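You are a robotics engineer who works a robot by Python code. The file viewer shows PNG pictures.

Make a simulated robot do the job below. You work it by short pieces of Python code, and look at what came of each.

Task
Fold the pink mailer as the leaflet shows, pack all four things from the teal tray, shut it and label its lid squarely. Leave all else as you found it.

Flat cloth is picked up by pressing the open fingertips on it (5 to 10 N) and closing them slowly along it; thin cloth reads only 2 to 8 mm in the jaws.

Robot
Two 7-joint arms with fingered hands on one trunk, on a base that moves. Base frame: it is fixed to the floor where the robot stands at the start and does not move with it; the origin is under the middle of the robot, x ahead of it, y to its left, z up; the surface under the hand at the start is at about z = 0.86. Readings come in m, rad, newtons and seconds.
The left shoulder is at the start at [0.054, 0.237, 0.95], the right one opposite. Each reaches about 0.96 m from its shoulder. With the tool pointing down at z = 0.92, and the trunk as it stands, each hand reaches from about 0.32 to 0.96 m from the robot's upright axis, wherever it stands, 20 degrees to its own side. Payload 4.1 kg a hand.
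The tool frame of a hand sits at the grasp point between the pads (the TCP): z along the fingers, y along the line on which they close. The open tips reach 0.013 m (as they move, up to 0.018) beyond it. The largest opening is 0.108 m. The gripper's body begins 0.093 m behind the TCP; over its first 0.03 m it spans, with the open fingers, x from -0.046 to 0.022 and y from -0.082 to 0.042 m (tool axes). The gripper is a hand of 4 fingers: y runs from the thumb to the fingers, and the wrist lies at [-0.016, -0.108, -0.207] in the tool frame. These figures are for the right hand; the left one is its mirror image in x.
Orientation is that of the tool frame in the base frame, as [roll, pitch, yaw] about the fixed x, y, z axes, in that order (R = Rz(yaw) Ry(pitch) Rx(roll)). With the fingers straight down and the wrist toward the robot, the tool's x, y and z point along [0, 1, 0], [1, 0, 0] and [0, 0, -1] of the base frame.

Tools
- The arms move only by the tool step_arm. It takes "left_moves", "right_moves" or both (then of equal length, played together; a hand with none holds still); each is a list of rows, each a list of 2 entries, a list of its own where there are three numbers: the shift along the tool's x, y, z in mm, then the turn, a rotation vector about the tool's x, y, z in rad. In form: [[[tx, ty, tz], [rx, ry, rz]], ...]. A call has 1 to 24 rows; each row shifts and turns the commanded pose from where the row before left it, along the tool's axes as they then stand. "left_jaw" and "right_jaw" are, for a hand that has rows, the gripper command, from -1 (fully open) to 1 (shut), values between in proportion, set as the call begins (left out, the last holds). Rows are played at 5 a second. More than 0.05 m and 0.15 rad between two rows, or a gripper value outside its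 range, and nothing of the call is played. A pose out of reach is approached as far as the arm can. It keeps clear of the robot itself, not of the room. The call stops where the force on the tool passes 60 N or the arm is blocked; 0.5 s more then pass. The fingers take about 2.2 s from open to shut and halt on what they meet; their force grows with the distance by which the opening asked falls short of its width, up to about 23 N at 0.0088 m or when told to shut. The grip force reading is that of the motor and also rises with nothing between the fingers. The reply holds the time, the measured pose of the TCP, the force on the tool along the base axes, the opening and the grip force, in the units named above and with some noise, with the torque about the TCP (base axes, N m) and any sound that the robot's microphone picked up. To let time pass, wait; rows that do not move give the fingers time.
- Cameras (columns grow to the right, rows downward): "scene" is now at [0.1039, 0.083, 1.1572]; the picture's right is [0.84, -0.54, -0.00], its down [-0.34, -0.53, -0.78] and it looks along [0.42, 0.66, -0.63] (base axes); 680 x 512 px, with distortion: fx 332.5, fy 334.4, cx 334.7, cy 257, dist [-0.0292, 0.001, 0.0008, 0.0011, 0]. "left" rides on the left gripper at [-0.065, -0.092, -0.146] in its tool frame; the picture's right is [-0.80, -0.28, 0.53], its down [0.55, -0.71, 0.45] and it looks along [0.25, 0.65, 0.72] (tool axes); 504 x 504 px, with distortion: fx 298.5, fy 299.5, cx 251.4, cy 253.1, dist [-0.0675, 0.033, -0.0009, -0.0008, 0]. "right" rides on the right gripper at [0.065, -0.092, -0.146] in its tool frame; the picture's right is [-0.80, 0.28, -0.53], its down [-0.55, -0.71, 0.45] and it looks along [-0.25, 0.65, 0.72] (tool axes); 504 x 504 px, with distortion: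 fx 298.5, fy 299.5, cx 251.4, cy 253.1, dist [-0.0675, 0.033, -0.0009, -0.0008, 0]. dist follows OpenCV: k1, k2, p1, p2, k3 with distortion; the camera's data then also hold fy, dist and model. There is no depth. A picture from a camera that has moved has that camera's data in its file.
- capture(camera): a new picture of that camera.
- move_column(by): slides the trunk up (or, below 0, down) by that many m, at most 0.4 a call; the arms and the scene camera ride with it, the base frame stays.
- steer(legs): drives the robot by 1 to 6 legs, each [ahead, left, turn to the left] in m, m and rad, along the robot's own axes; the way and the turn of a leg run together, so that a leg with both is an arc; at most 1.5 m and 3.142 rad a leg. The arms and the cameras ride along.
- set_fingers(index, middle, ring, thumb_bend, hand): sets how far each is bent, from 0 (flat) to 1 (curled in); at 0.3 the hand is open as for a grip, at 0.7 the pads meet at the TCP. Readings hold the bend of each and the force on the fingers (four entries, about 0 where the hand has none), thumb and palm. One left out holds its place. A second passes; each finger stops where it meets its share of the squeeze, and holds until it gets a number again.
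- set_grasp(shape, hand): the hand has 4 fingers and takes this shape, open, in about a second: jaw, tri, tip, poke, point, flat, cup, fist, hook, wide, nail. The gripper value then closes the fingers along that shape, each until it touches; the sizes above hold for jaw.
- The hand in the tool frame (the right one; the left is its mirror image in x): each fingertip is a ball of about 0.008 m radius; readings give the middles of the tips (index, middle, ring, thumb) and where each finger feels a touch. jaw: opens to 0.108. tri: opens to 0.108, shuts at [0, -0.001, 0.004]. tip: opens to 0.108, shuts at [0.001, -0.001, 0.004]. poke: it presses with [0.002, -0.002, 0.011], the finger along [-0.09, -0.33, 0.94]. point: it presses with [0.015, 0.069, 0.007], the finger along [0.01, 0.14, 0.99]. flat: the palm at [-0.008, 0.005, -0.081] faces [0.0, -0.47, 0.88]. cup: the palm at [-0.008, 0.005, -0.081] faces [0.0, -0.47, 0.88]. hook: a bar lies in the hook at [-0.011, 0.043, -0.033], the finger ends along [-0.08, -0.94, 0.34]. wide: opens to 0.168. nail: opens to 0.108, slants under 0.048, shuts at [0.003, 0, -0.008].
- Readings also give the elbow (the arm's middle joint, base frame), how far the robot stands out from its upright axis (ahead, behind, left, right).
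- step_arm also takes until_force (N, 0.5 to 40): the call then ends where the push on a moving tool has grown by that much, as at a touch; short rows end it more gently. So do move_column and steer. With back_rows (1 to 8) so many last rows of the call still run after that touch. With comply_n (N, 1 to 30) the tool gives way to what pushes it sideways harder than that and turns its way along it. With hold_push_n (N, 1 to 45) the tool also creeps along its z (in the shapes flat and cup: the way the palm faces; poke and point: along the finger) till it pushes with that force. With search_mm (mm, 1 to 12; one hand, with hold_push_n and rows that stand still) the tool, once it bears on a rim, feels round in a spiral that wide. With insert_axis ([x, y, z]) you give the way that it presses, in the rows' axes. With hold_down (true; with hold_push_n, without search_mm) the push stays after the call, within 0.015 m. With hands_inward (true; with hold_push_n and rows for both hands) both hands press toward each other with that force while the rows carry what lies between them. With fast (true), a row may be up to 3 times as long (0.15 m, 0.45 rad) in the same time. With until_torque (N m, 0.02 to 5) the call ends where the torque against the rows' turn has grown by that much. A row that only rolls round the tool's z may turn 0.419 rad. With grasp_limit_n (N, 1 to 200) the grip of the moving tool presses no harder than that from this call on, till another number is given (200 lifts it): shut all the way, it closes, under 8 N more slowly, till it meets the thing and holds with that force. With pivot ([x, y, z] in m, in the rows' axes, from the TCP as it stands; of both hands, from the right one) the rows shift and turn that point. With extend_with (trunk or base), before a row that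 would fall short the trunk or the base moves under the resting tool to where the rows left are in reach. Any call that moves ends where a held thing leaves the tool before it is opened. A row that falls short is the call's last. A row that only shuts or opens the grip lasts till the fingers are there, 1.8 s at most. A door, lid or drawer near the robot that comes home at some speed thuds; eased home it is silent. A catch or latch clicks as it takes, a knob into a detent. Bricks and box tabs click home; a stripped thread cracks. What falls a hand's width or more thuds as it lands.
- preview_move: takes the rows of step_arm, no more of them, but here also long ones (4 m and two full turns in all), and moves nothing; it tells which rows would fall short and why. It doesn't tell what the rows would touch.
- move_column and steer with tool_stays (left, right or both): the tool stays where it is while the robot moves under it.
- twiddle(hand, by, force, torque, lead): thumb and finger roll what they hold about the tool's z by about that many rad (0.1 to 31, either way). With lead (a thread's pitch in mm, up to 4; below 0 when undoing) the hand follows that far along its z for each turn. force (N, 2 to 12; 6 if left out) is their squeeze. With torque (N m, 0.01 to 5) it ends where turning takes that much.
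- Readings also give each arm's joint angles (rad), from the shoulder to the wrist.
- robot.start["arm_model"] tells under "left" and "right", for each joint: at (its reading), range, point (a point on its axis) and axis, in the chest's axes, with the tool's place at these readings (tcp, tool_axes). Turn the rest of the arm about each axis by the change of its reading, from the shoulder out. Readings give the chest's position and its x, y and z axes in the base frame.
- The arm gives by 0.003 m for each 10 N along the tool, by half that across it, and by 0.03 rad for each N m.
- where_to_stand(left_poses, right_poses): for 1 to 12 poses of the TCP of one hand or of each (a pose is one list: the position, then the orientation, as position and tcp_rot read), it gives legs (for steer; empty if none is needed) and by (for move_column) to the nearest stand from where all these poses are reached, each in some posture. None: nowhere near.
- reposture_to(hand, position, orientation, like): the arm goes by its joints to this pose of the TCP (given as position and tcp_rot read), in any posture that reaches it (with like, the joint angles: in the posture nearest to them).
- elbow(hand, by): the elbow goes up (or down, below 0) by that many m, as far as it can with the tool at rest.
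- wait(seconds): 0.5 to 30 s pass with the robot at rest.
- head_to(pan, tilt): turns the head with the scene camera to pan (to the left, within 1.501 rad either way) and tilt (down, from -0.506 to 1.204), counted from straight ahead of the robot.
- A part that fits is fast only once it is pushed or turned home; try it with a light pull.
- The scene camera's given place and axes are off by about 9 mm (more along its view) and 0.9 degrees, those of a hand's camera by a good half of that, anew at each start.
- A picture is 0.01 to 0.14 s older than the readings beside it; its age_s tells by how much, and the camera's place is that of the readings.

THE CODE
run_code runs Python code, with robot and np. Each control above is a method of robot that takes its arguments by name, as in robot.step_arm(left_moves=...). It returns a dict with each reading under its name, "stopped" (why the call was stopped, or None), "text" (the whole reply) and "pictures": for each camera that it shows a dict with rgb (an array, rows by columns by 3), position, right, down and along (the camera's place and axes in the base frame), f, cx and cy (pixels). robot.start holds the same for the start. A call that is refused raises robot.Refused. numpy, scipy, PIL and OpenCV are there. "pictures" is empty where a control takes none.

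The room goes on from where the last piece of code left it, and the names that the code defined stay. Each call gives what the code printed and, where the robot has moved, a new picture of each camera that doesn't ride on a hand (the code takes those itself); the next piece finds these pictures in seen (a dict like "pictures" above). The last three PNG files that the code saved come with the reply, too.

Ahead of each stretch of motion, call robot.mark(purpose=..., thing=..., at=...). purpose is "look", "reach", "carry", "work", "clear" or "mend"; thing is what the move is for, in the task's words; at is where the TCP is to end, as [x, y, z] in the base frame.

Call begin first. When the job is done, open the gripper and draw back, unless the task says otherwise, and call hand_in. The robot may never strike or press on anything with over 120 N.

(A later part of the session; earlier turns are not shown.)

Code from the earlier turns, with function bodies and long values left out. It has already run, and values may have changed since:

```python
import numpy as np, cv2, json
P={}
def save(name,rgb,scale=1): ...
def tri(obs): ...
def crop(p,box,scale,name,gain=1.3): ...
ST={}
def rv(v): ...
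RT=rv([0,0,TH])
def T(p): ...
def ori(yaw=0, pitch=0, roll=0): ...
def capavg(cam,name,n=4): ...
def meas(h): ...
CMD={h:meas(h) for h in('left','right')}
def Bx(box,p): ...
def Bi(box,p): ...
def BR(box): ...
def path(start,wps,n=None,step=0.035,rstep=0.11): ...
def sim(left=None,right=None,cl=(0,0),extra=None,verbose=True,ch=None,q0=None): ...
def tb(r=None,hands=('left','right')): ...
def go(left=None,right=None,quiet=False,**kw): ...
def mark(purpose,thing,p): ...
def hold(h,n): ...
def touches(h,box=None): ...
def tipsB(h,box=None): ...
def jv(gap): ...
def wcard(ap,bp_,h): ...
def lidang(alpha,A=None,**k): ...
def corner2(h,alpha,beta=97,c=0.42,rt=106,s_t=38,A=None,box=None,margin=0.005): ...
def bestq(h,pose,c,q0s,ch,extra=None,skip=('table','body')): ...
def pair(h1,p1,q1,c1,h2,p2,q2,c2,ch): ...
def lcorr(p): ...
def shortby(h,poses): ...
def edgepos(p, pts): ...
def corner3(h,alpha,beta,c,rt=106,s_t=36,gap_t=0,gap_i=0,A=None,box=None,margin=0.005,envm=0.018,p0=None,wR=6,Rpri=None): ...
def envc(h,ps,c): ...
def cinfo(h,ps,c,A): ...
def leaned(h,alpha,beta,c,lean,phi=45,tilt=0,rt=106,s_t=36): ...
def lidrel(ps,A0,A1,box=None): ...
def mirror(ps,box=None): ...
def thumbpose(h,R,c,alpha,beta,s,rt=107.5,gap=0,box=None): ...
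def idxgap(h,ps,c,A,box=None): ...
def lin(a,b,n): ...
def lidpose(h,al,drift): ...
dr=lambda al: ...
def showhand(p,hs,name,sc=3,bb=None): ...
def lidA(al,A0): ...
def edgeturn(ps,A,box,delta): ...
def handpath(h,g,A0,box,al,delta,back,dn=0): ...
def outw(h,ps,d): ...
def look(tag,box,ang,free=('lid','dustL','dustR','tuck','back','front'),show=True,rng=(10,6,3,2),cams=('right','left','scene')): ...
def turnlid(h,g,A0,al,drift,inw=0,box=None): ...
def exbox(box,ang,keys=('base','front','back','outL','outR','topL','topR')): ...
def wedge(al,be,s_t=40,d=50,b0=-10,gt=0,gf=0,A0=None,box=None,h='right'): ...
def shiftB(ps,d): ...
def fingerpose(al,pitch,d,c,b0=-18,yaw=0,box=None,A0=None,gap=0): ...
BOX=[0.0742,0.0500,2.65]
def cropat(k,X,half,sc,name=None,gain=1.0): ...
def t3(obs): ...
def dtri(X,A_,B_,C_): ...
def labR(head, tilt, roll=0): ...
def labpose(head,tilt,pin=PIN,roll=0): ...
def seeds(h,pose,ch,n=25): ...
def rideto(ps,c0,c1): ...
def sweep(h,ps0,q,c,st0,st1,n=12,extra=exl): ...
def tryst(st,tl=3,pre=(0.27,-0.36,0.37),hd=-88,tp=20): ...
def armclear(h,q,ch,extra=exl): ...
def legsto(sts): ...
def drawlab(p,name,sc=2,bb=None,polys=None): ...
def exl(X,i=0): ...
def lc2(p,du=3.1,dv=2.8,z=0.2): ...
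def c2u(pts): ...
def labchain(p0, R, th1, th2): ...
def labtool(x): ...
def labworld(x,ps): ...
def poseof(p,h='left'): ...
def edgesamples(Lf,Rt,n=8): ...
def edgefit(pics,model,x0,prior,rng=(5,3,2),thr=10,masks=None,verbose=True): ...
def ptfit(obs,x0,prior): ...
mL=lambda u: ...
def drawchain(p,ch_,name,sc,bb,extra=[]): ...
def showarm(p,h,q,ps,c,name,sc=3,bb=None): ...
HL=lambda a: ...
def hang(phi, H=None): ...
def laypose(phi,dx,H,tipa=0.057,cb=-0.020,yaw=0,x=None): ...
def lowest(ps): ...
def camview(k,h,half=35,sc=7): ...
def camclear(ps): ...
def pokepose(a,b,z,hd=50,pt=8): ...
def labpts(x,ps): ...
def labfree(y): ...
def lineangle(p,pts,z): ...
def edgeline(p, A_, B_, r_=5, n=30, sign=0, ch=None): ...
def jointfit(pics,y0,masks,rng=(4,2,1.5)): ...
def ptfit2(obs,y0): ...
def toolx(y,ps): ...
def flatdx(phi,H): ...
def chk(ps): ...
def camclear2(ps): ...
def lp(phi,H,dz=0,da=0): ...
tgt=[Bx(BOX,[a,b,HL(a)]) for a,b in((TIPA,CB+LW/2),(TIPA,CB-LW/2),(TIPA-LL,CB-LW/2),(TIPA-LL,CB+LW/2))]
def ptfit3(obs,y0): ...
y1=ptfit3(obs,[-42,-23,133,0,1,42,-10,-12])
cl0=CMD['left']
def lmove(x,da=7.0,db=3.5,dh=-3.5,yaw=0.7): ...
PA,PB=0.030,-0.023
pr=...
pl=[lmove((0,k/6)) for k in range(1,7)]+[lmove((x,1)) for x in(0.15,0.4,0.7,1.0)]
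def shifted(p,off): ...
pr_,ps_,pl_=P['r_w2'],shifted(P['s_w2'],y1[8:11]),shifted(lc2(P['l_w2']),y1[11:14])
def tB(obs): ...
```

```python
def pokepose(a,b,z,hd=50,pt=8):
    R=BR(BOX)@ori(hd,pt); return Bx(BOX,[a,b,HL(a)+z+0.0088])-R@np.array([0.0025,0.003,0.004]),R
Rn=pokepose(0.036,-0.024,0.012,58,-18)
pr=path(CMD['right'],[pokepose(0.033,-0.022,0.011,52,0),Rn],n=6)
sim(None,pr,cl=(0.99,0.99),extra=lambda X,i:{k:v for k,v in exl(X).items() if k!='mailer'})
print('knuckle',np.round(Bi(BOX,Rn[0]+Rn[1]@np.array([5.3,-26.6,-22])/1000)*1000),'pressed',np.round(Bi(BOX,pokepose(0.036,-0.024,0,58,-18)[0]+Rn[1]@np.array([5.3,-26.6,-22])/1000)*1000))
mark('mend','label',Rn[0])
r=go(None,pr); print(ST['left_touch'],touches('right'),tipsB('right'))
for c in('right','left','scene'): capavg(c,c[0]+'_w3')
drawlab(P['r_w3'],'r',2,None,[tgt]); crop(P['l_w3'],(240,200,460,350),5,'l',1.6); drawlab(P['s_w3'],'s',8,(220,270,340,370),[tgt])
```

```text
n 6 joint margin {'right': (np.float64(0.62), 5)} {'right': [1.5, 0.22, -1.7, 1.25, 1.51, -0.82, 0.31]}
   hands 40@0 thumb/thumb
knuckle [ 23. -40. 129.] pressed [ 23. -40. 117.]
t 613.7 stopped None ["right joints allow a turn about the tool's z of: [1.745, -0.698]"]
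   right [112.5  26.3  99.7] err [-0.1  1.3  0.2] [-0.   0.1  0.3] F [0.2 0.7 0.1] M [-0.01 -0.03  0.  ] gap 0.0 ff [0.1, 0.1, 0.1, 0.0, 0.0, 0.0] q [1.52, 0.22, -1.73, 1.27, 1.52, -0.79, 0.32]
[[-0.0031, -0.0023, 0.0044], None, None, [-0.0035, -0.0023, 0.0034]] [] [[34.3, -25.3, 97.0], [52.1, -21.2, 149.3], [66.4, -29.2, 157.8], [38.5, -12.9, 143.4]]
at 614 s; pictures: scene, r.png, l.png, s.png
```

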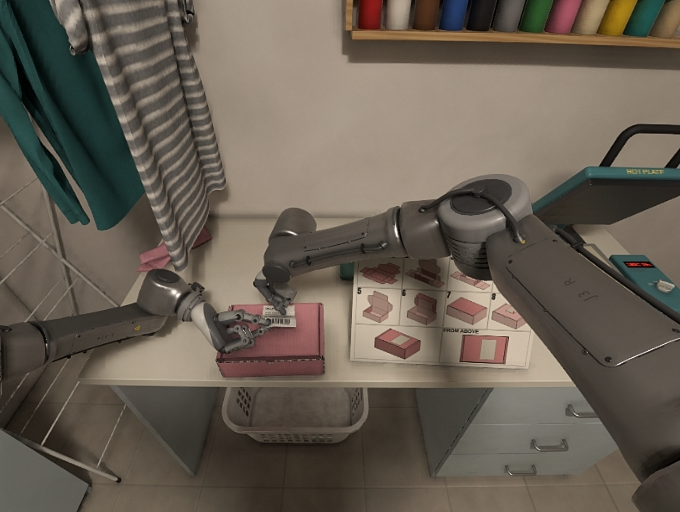

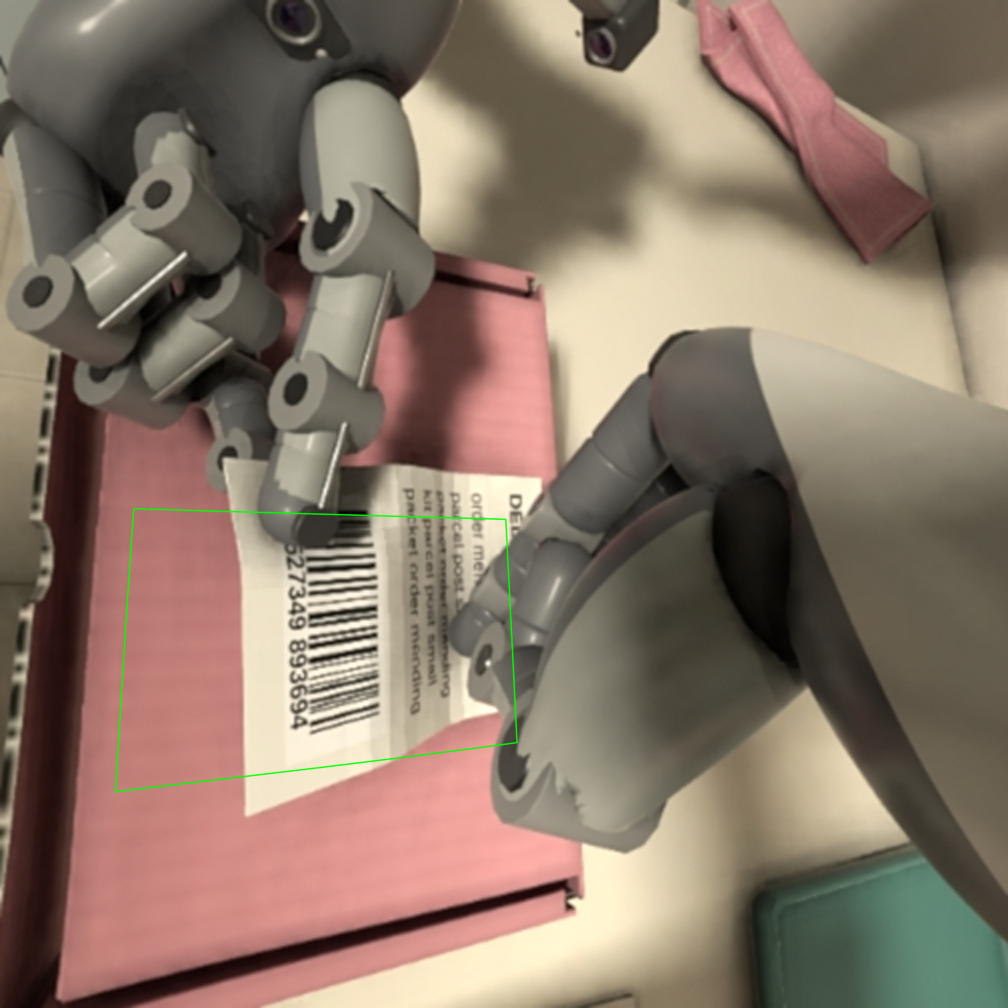

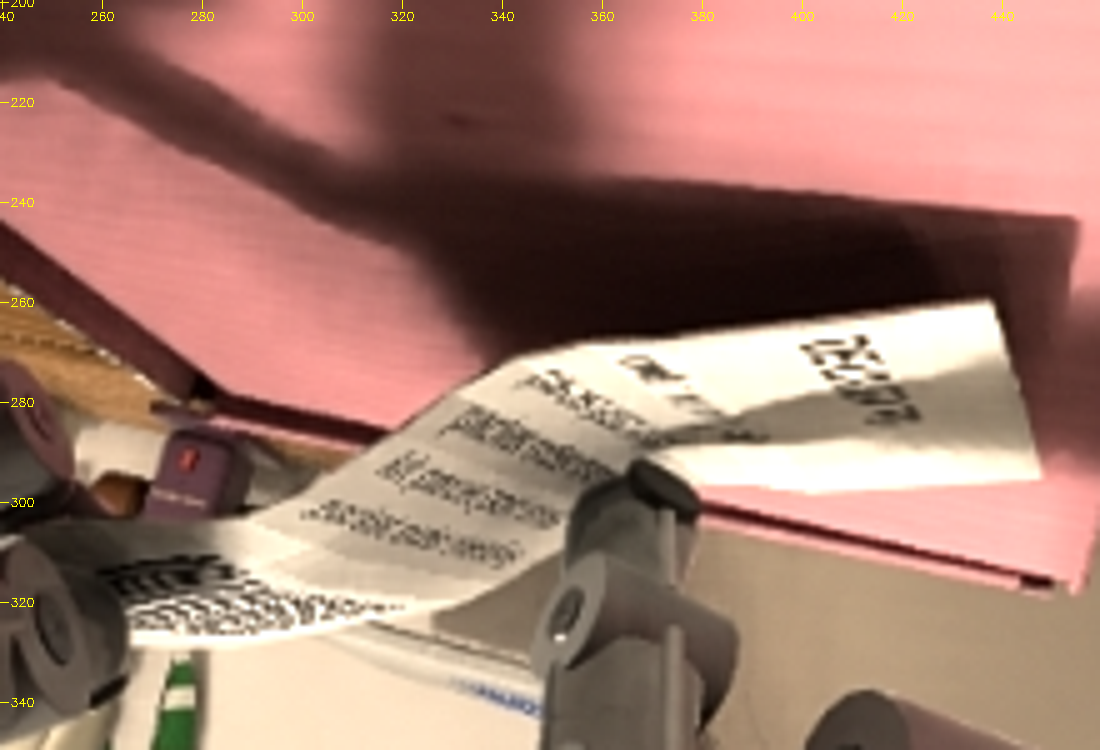

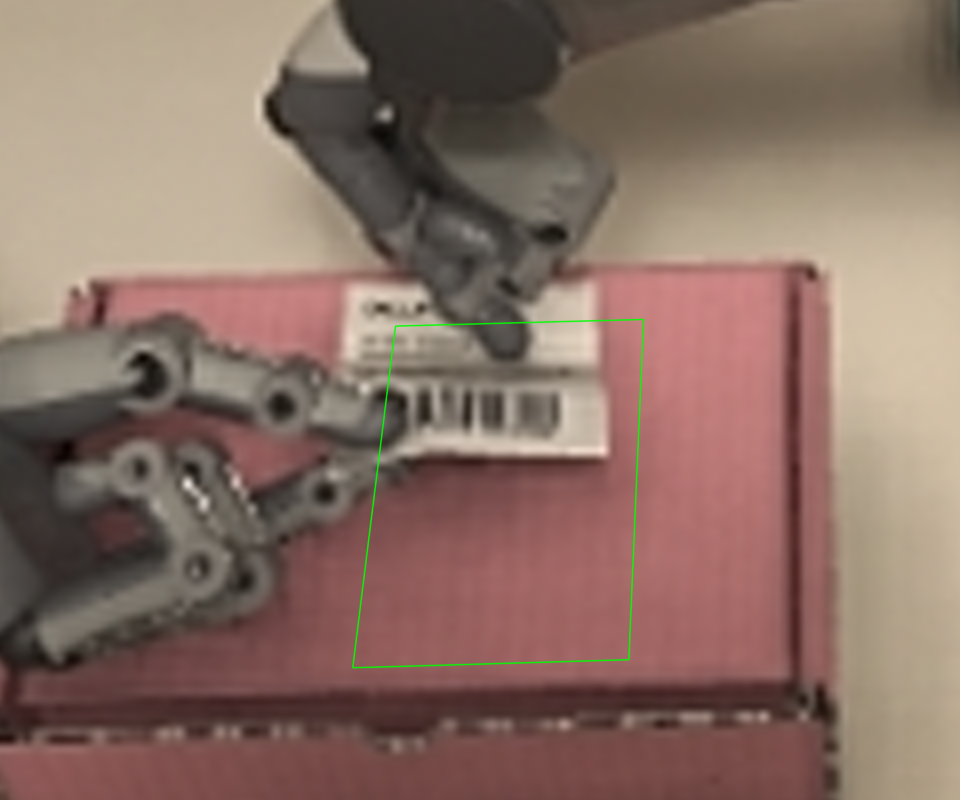

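```python
pr_,ps_,pl_=P['r_w3'],shifted(P['s_w3'],y1[8:11]),shifted(lc2(P['l_w3']),y1[11:14])
print('L3',tB([(pr_,(270.3,238.8)),(ps_,(263.2,305.2)),(pl_,(438,259.3))]))
print('R3',tB([(ps_,(294.3,304.8)),(pl_,(448,295.3))]))
print('R0',tB([(pr_,(122.8,407.8)),(ps_,(295.6,326.8))]))
obs=[(P['r_w3'],{'R0':(122.8,407.8),'L3':(270.3,238.8),'R2':(232,359)}),(P['s_w3'],{'L3':(263.2,305.2),'R3':(294.3,304.8),'R0':(295.6,326.8)}),(lc2(P['l_w3']),{'L3':(438,259.3),'R3':(448,295.3),'R1':(326,322),'L2':(350,269)})]
y2=ptfit3(obs,[-36,-22,128,0,5,28,20,-35]); Lf,Rt=labfree(y2[:8]); print(np.round(Bi(BOX,Lf)*1000,1).tolist(),np.round(Bi(BOX,Rt)*1000,1).tolist())
print((np.array(ST['left_fingertips'])*1000).round(1).tolist(),(np.array(P['l_w1']['ST']['left_fingertips'])*1000).round(1).tolist(),tipsB('left'))
a=drawchain(P['r_w3'],(Lf,Rt),'a',5,(95,205,295,420)); drawchain(shifted(lc2(P['l_w3']),y2[11:14]),(Lf,Rt),'b',5,(220,220,460,350))
```

```text
L3 ([68.6, 28.8, 81.1], [[-1.1, 1.1], [-0.3, -0.3], [0.4, -0.1]])
R3 ([72.8, -47.9, 74.3], [[0.0, -0.2], [-0.7, -0.8]])
R0 ([-28.3, -59.2, 118.6], [[-0.0, -0.0], [0.0, -0.0]])
[-30.83, -17.92, 133.52, 2.79, 3.96, 33.78, 1.14, -20.36, -2.25, -0.37, -1.22, 4.54, -3.57, -3.43] [-0.2, -0.9, -0.4, 0.8, 0.7, 1.1, 0.5, 0.7, 0.5, 0.5, -1.0, -1.6, 2.0, -0.0, -1.2, 0.4, 3.2, -1.2, -3.8, 0.6, -0.8, -0.1, -0.4, 1.5, -1.2, -1.1]
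[[-32.7, 19.9, 136.1], [-0.6, 23.0, 114.7], [30.9, 26.1, 92.6], [68.3, 28.6, 82.9]] [[-29.0, -55.8, 130.9], [3.0, -52.7, 109.5], [34.6, -49.7, 87.4], [72.0, -47.2, 77.7]]
[[-6.2, 1.7, 4.4], [9.6, -2.8, -63.5], [28.5, -4.4, -70.8], [-1.4, -7.8, 3.7]] [[-1.6, 3.5, 4.0], [9.6, -2.8, -63.5], [28.5, -4.4, -70.8], [-1.4, -7.8, 3.7]] [[-21.1, 1.5, 116.1], [-34.2, 69.6, 124.5], [-47.3, 77.1, 138.1], [-18.1, 3.2, 126.1]]
at 614 s; pictures: a.png, b.png
```

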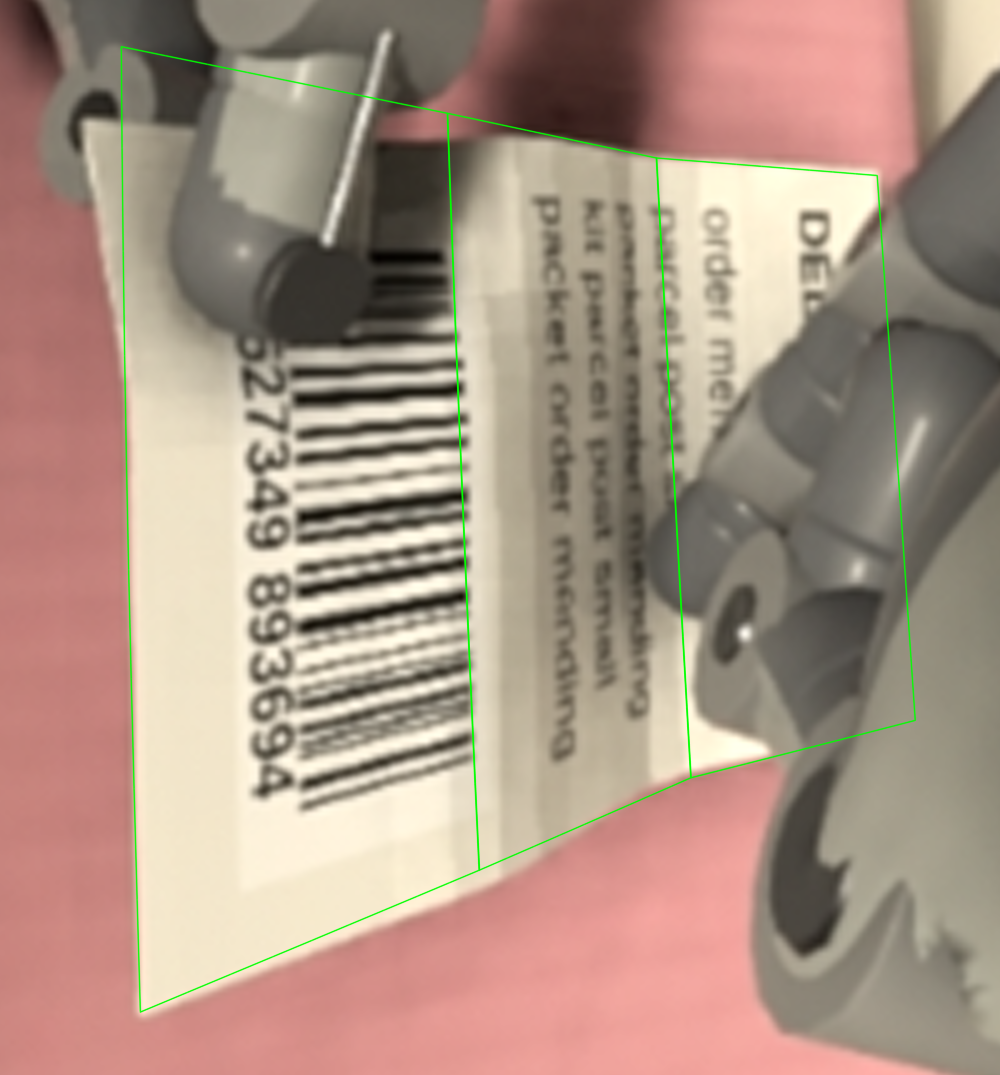

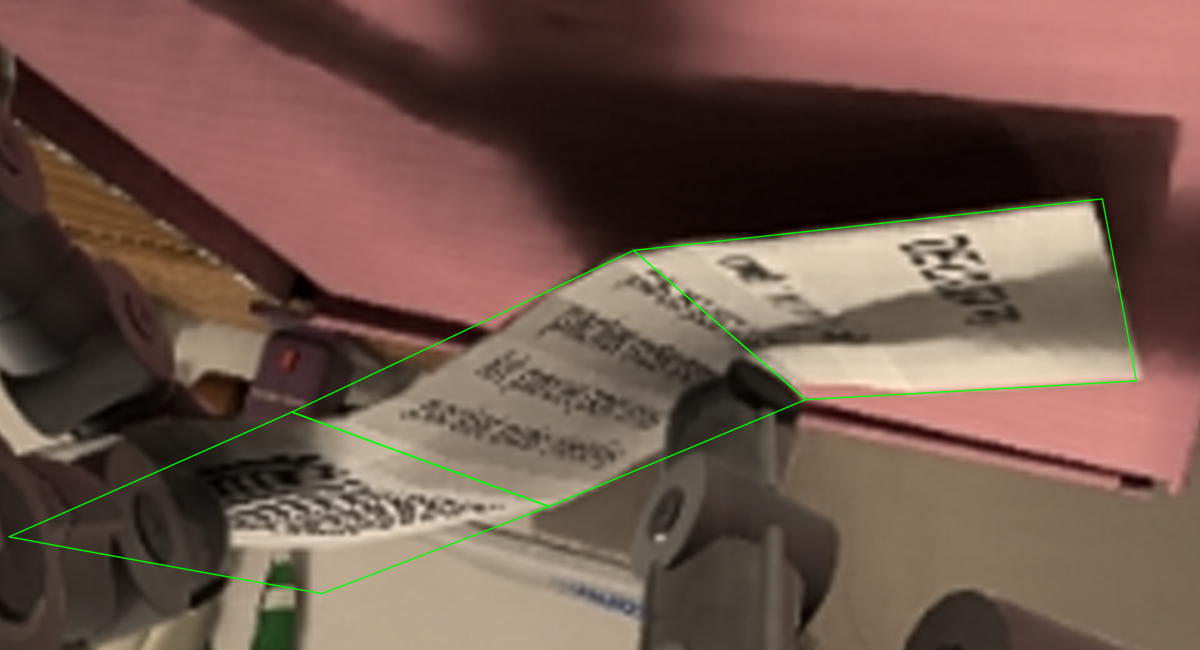

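```python
r=go(hold('left',4),None,grasp_limit_n=4,left_jaw=1.0); print(ST['left_touch'],(np.array(ST['left_fingertips'])*1000).round(1).tolist(),touches('right'))
for c in('right','left','scene'): capavg(c,c[0]+'_w4')
drawlab(P['r_w4'],'r',4,(90,190,300,430),[tgt]); crop(P['l_w4'],(240,200,470,360),5,'l',1.6); drawlab(P['s_w4'],'s',8,(220,270,340,370),[tgt])
```

```text
t 615.0 stopped None ["left joints allow a turn about the tool's z of: [2.094, -0.873]"]
   left [ 49.3  54.9 121.4] err [ 0.9  0.1 -1.3] [ 0.1 -0.3  0.1] F [ 0.3  0.6 -0.3] M [-0.02  0.01 -0.02] gap 0.0 ff [5.4, 0.0, 0.1, 0.1, 4.6, 0.0] q [0.81, 0.91, -1.36, 1.14, -0.45, 1.29, -1.3]
[[-0.0012, -0.0029, 0.0035], None, None, [-0.0023, -0.003, 0.0037]] [[-1.4, 1.2, 4.2], [8.6, -2.7, -61.5], [28.1, -5.7, -69.3], [-1.2, -10.3, 2.7]] []
at 615 s; pictures: scene, r.png, l.png, s.png
```

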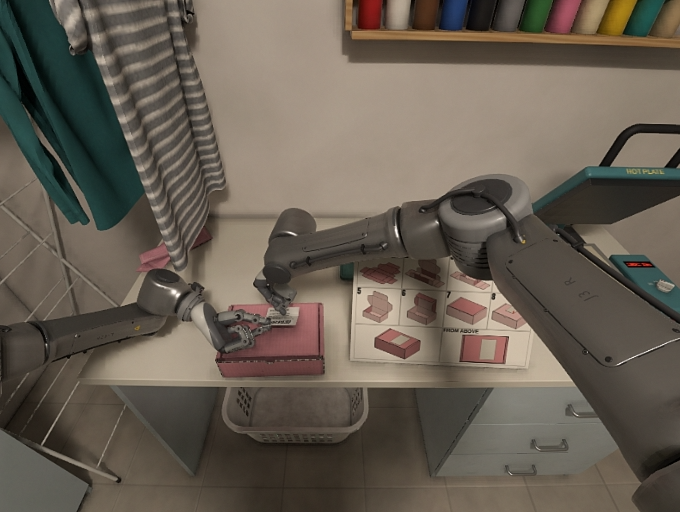

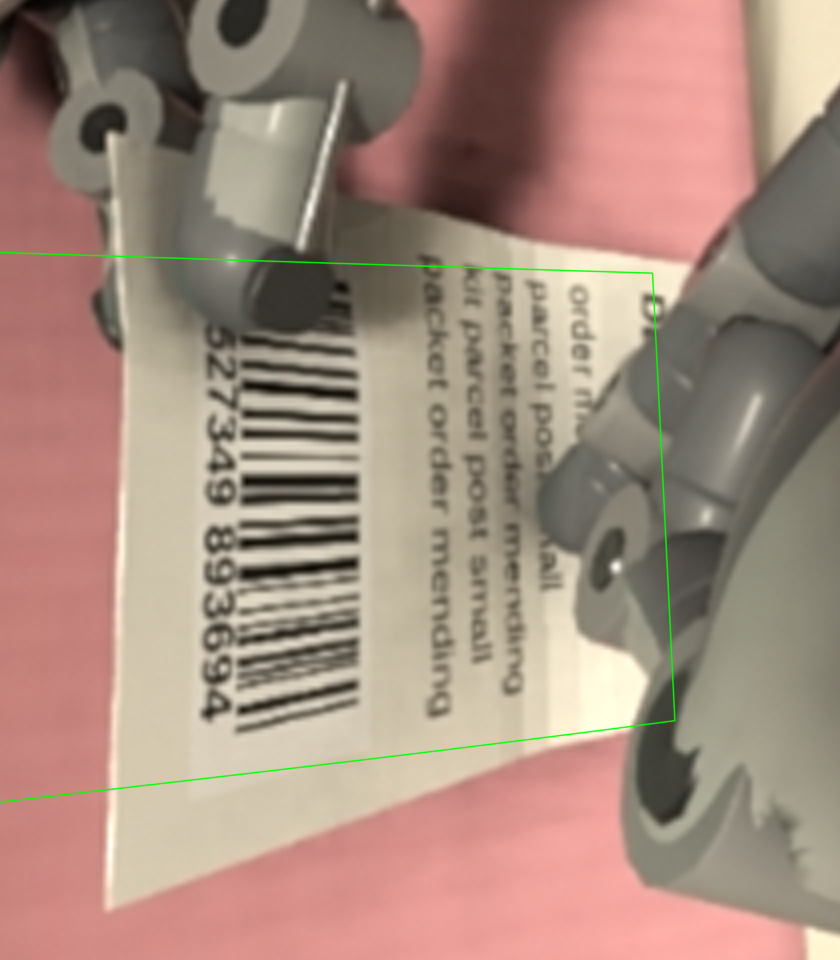

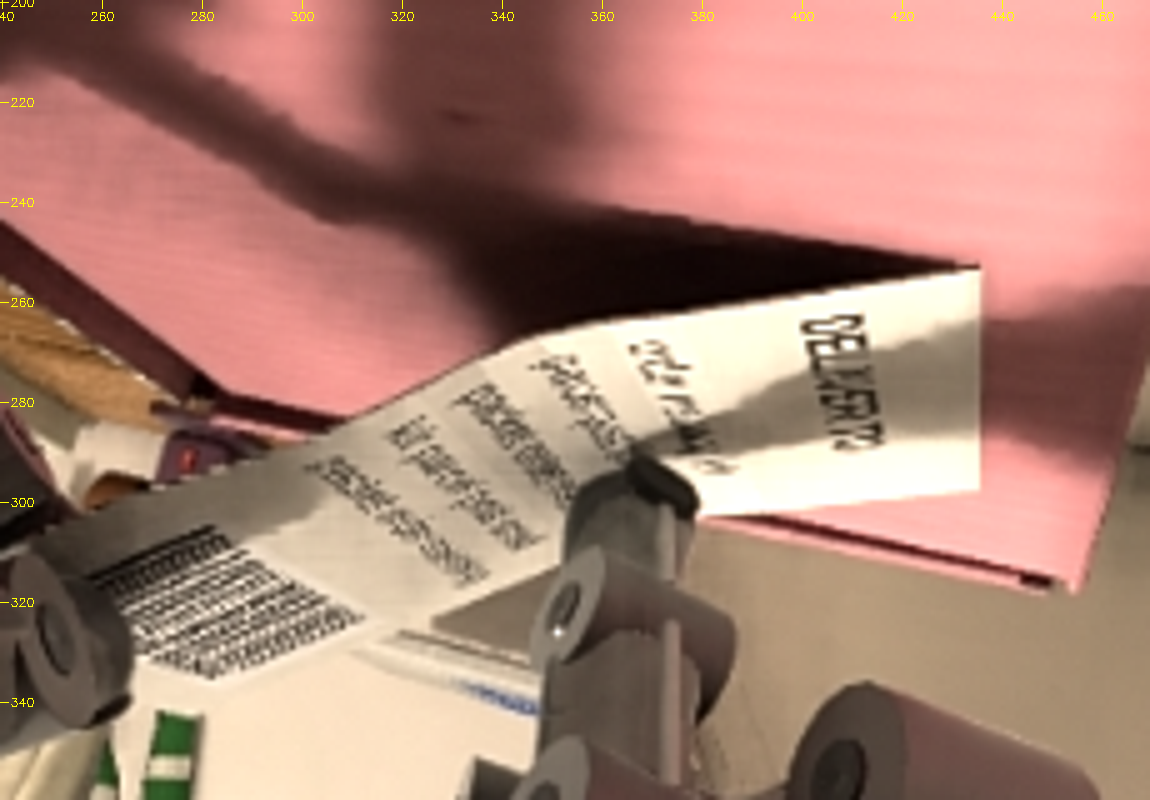

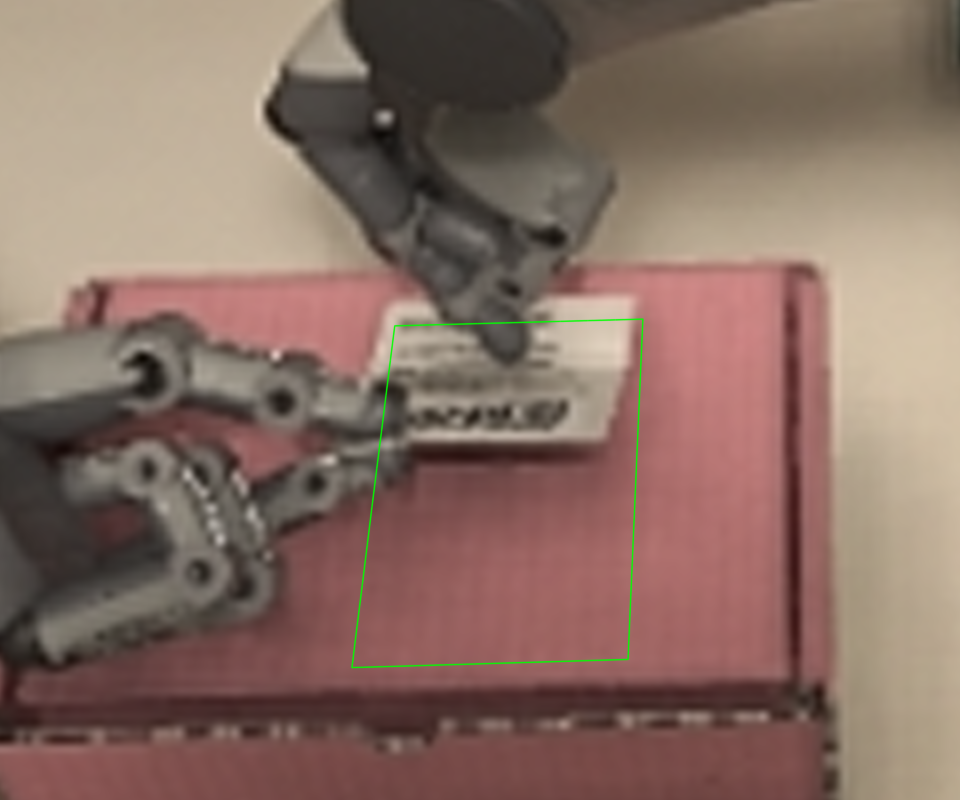

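```python
pl_=shifted(lc2(P['l_w4']),y1[11:14]); ps_=shifted(P['s_w4'],y1[8:11])
X=lineangle(pl_,[(435.5,253.3),(435.5,297.5)],0.0742); print(X,np.degrees(np.arctan2(-(X[0,0]-X[1,0]),X[0,1]-X[1,1])))
X=lineangle(shifted(lc2(P['l_w1']),y1[11:14]),[(432.3,246),(432.4,291.8)],0.0742); print('before',X,np.degrees(np.arctan2(-(X[0,0]-X[1,0]),X[0,1]-X[1,1])))
obs=[(P['r_w4'],{'R0':(116.2,417.3),'R2':(224,377.8)}),(P['s_w4'],{'L3':(268,307),'R3':(299.2,306.7),'R0':(295.2,325)}),(lc2(P['l_w4']),{'L3':(435.5,253.3),'R3':(435.5,297.5),'L2':(347,266)})]
y3=ptfit3(obs,[-34,-21,132,0,0,42,-6,-14]); Lf,Rt=labfree(y3[:8]); print(np.round(Bi(BOX,Lf)*1000,1).tolist(),np.round(Bi(BOX,Rt)*1000,1).tolist())
print(lowest(meas('left')),tipsB('left'),chk(meas('left')))
```

```text
[[ 66.8  16.3  74.2]
 [ 66.8 -61.1  74.2]] -0.0
before [[ 57.2  12.4  74.2]
 [ 56.1 -64.1  74.2]] -0.8238041089643056
[-31.15, -22.16, 129.75, -0.02, -0.23, 49.74, -26.95, -5.47, 0.13, 2.08, 0.66, 3.99, 0.71, 0.52] [-0.0, -0.1, 0.4, -0.0, 0.4, 0.5, -0.1, -0.1, 0.2, -0.2, -0.1, 0.3, -0.2, -0.3, 0.1, -0.2, 0.0, 0.7, 0.2, 1.3, 0.2, 0.2]
[[-31.1, 15.8, 129.6], [-6.1, 15.7, 100.1], [29.5, 15.6, 85.1], [66.4, 15.6, 73.6]] [[-31.2, -60.2, 129.9], [-6.2, -60.3, 100.4], [29.5, -60.4, 85.4], [66.4, -60.4, 73.9]]
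(np.float64(4.8), np.str_('index')) [[-24.1, 1.7, 119.9], [-33.4, 67.5, 124.1], [-46.0, 75.7, 139.1], [-16.5, 4.5, 128.2]] low (np.float64(4.8), np.str_('index')) cam 41 arm 11 wrist m 0.72
at 615 s; pictures: none, as the robot has not moved
```

```python
mark('work','label',pokepose(0.040,-0.024,0,58,-18)[0])
r=go(None,[pokepose(a,-0.0245,z,58,-18) for a,z in((0.040,0.0095),(0.0415,0.0065),(0.041,0.0035),(0.040,0.0005))]); print(ST['left_touch'],(np.array(ST['left_fingertips'])*1000).round(1).tolist(),touches('right'),tipsB('right')[0])
for c in('right','left','scene'): capavg(c,c[0]+'_w5')
drawlab(P['r_w5'],'r',4,(90,190,300,430),[tgt]); crop(P['l_w5'],(240,200,470,360),5,'l',1.6); drawlab(P['s_w5'],'s',8,(220,270,340,370),[tgt])
```

```text
t 616.3 stopped None ["right joints allow a turn about the tool's z of: [1.745, -0.524]"]
   right [115.5  26.6  88.3] err [-1.1  1.9  0.2] [ 0.1 -0.   0.1] F [-0.  -0.1  0.3] M [-0.02  0.01 -0.01] gap 0.0 ff [0.3, 0.0, 0.0, 0.1, 0.0, 0.0] q [1.5, 0.21, -1.73, 1.24, 1.52, -0.78, 0.3]
[[-0.0017, -0.0029, 0.0042], None, None, [-0.001, -0.003, 0.0041]] [[-1.6, 3.8, 3.5], [8.5, -3.6, -59.3], [28.4, -6.0, -67.8], [-1.2, -10.3, 2.7]] [] [37.4, -25.1, 85.6]
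at 616 s; pictures: scene, r.png, l.png, s.png
```

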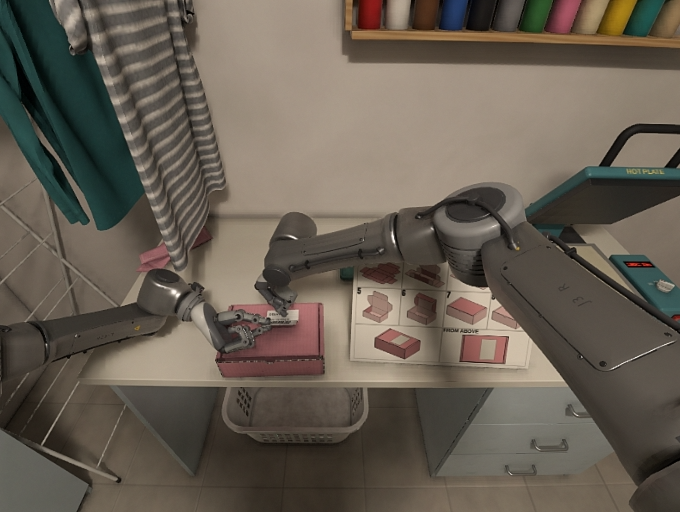

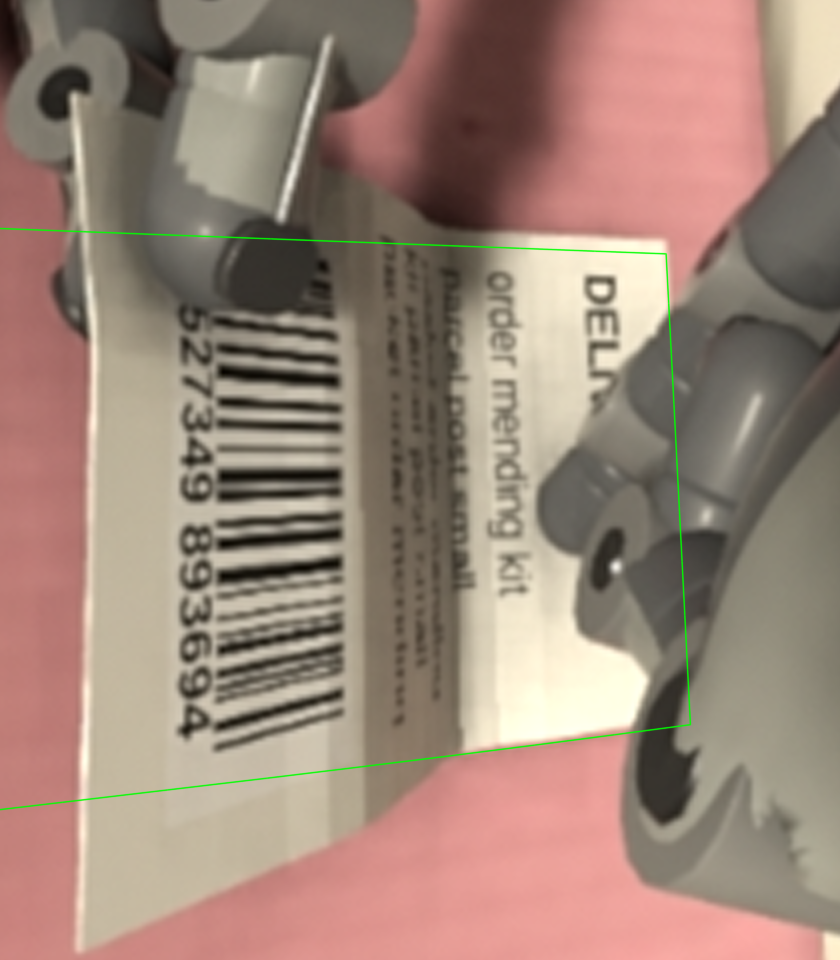

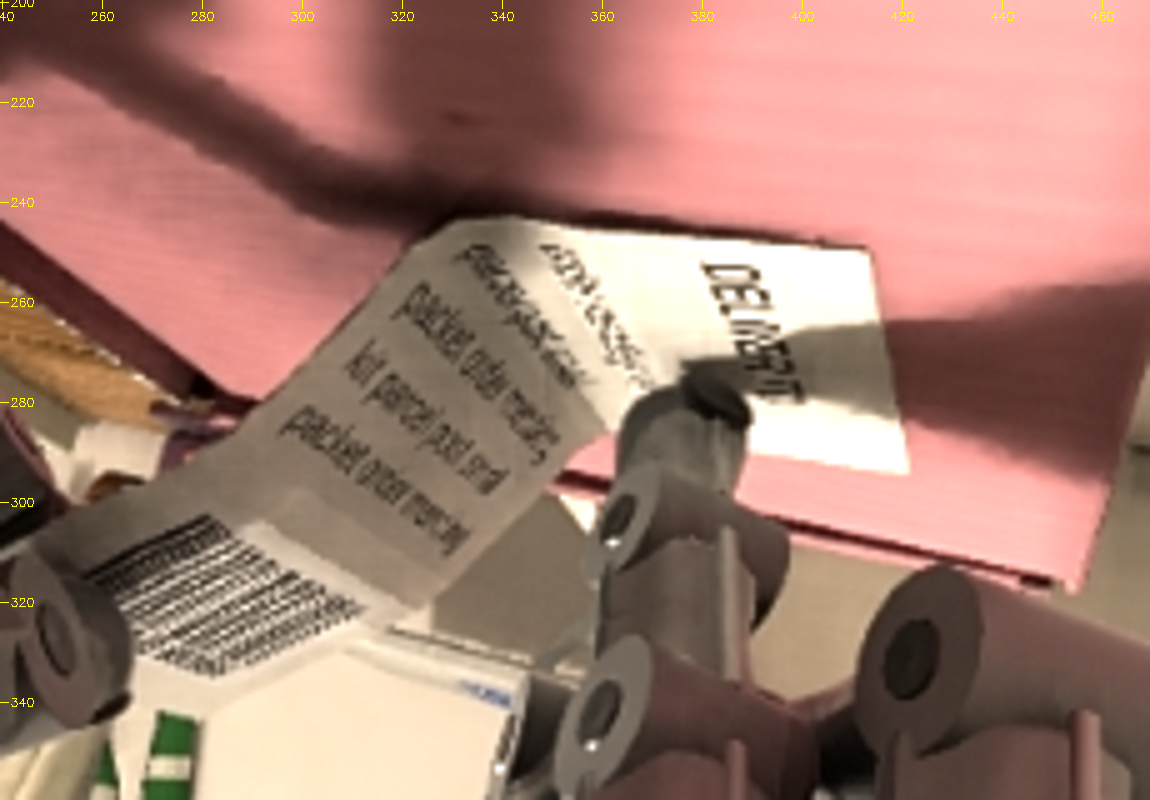

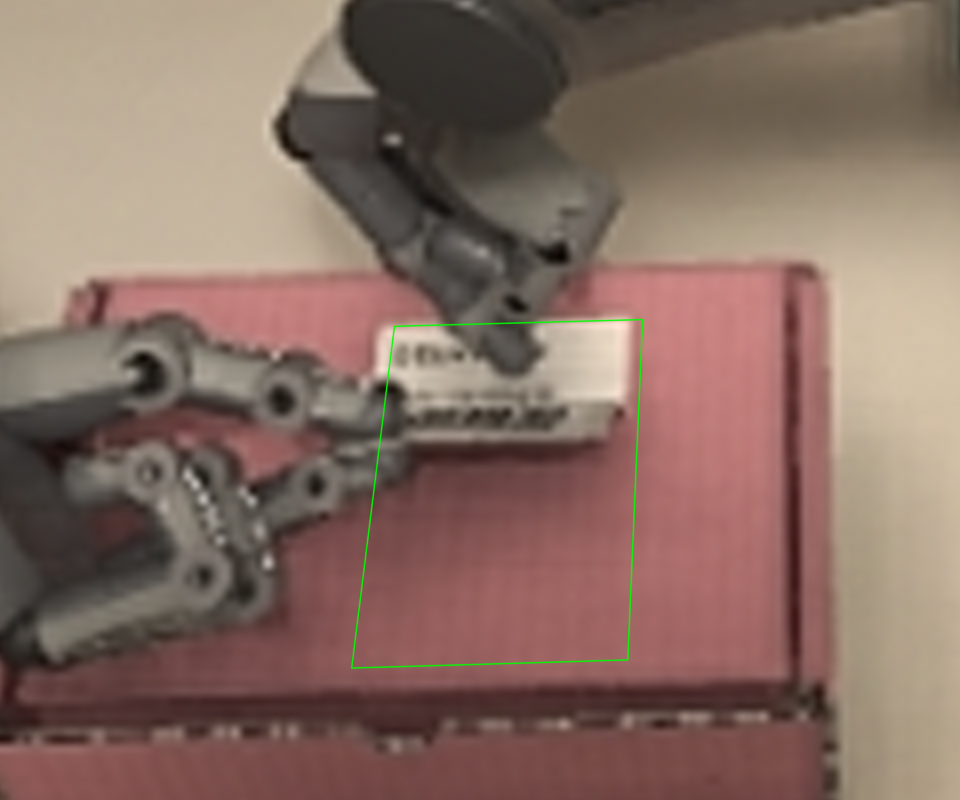

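```python
X=lineangle(shifted(lc2(P['l_w5']),y1[11:14]),[(413.3,249.6),(421.5,294)],0.075); print(X,np.degrees(np.arctan2(-(X[0,0]-X[1,0]),X[0,1]-X[1,1])))
r=go(None,[pokepose(0.040,-0.0245,z,58,-18) for z in(-0.001,-0.0025,-0.004,-0.004,-0.004)]); print(touches('right'),tipsB('right')[0],ST['right_mean force'])
for c in('right','left','scene'): capavg(c,c[0]+'_w6')
drawlab(P['r_w6'],'r',4,(90,190,300,430),[tgt]); crop(P['l_w6'],(240,200,470,360),5,'l',1.6)
```

```text
[[ 58.4  20.2  75. ]
 [ 59.1 -54.7  75. ]] 0.5354589855645359
t 617.8 stopped None ["right joints allow a turn about the tool's z of: [1.745, -0.524]"]
   right [115.7  26.4  85.7] err [-1.   1.7  2.1] [ 0.1 -0.   0.1] F [-0.7 -0.5  3. ] M [0.03 0.02 0.  ] gap 0.0 ff [3.8, 0.0, 0.0, 0.1, 0.0, 0.1] q [1.49, 0.2, -1.73, 1.22, 1.52, -0.78, 0.3]
[[33.9, -23.5, 74.2], None, None, None] [36.6, -26.7, 83.5] [-0.7, 0.49, 3.62]
at 618 s; pictures: scene, r.png, l.png
```

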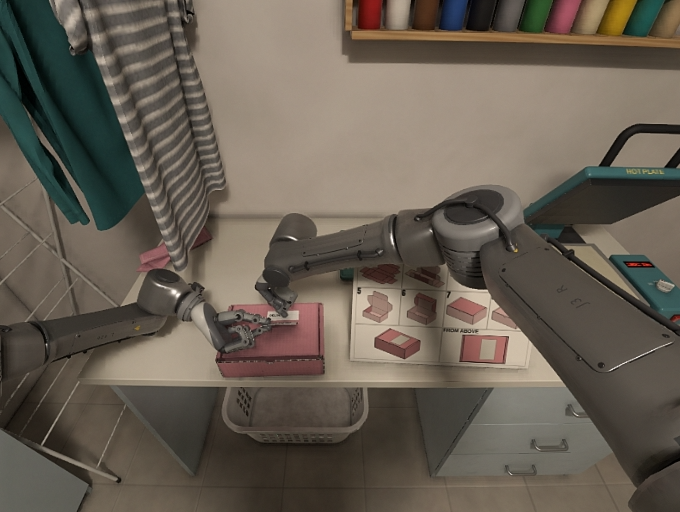

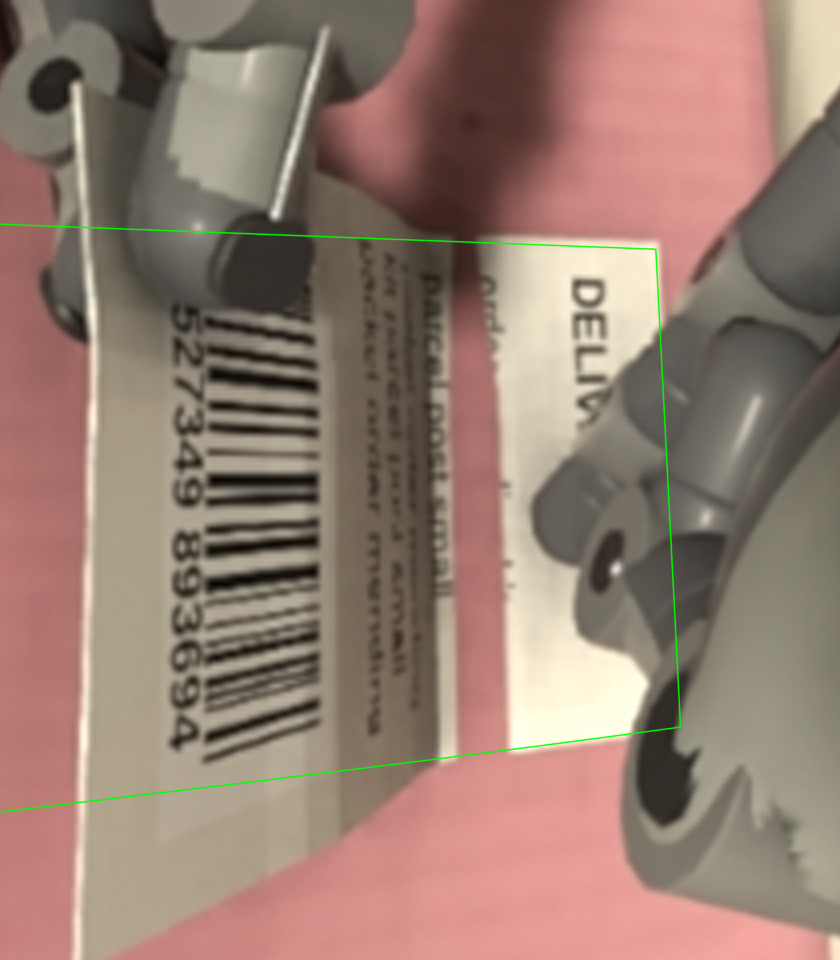

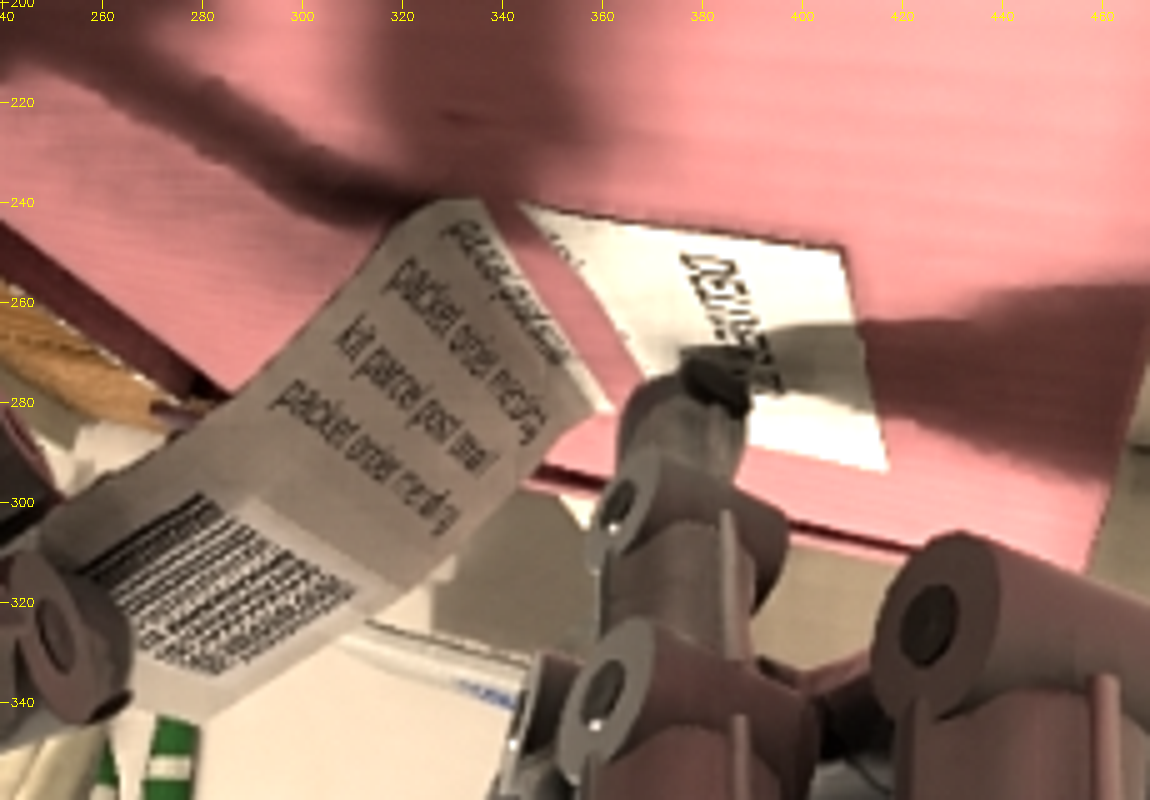

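```python
cl0=CMD['left']
e_=(shiftB(cl0,[-75,95,70])[0],BR(BOX)@labR(-85,8,-20))
pl=[cl0]+path(cl0,[shiftB(cl0,[-3,14,2]),shiftB(cl0,[-12,38,6]),(shiftB(cl0,[-40,70,25])[0],rv(-BR(BOX)[:,1]*0.12)@cl0[1]),e_],n=13)
print([(camclear2(p),lowest(p)[0] if Bi(BOX,p[0])[1]<0.1 and Bi(BOX,p[0])[0]>-0.08 else None) for p in pl])
sim(pl,None,cl=(0.85,0.99))
mark('clear','label',e_[0])
r=go(pl,None,left_jaw=jv(0.016)); tb(None,('right',))
for c in('right','left','scene'): capavg(c,c[0]+'_w7')
drawlab(P['r_w7'],'r',2,None,[tgt]); save('l',P['l_w7']['rgb'],2); drawlab(P['s_w7'],'s',8,(210,270,340,385),[tgt])
```

```text
[(42, np.float64(6.1)), (39, np.float64(1.4)), (37, np.float64(2.9)), (35, np.float64(5.3)), (31, np.float64(11.8)), (35, np.float64(21.6)), (42, np.float64(30.7)), (53, np.float64(40.1)), (63, None), (72, None), (79, None), (85, None), (88, None), (90, None)]
  n 14 joint margin {'left': (np.float64(0.67), 3)} {'left': [0.73, 1.4, -1.26, 1.72, -0.72, 0.94, -1.31]}
   l:shirt 11@0 wrist
t 622.1 stopped None ["left joints allow a turn about the tool's z of: [1.745, -6.283]"]
   left [-31.2 148.2 190.7] err [-0.2  2.  -2. ] [-0.  -0.2  0.1] F [0.7 0.6 0.8] M [-0.04  0.01  0.03] gap 0.0175 ff [0.7, 0.1, 0.0, 0.1, 0.0, 0.0] q [0.74, 1.41, -1.28, 1.73, -0.71, 0.93, -1.32]
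   right [117.3  25.7  84. ] err [0.6 0.9 0.4] [ 0.1 -0.   0.1] F [ 0.2 -0.1  1.4] M [0.05 0.02 0.02] gap 0.0 ff [0.9, 0.0, 0.0, 0.0, 0.0, 0.0] q [1.49, 0.2, -1.73, 1.22, 1.52, -0.78, 0.29]
at 622 s; pictures: scene, r.png, l.png, s.png
```

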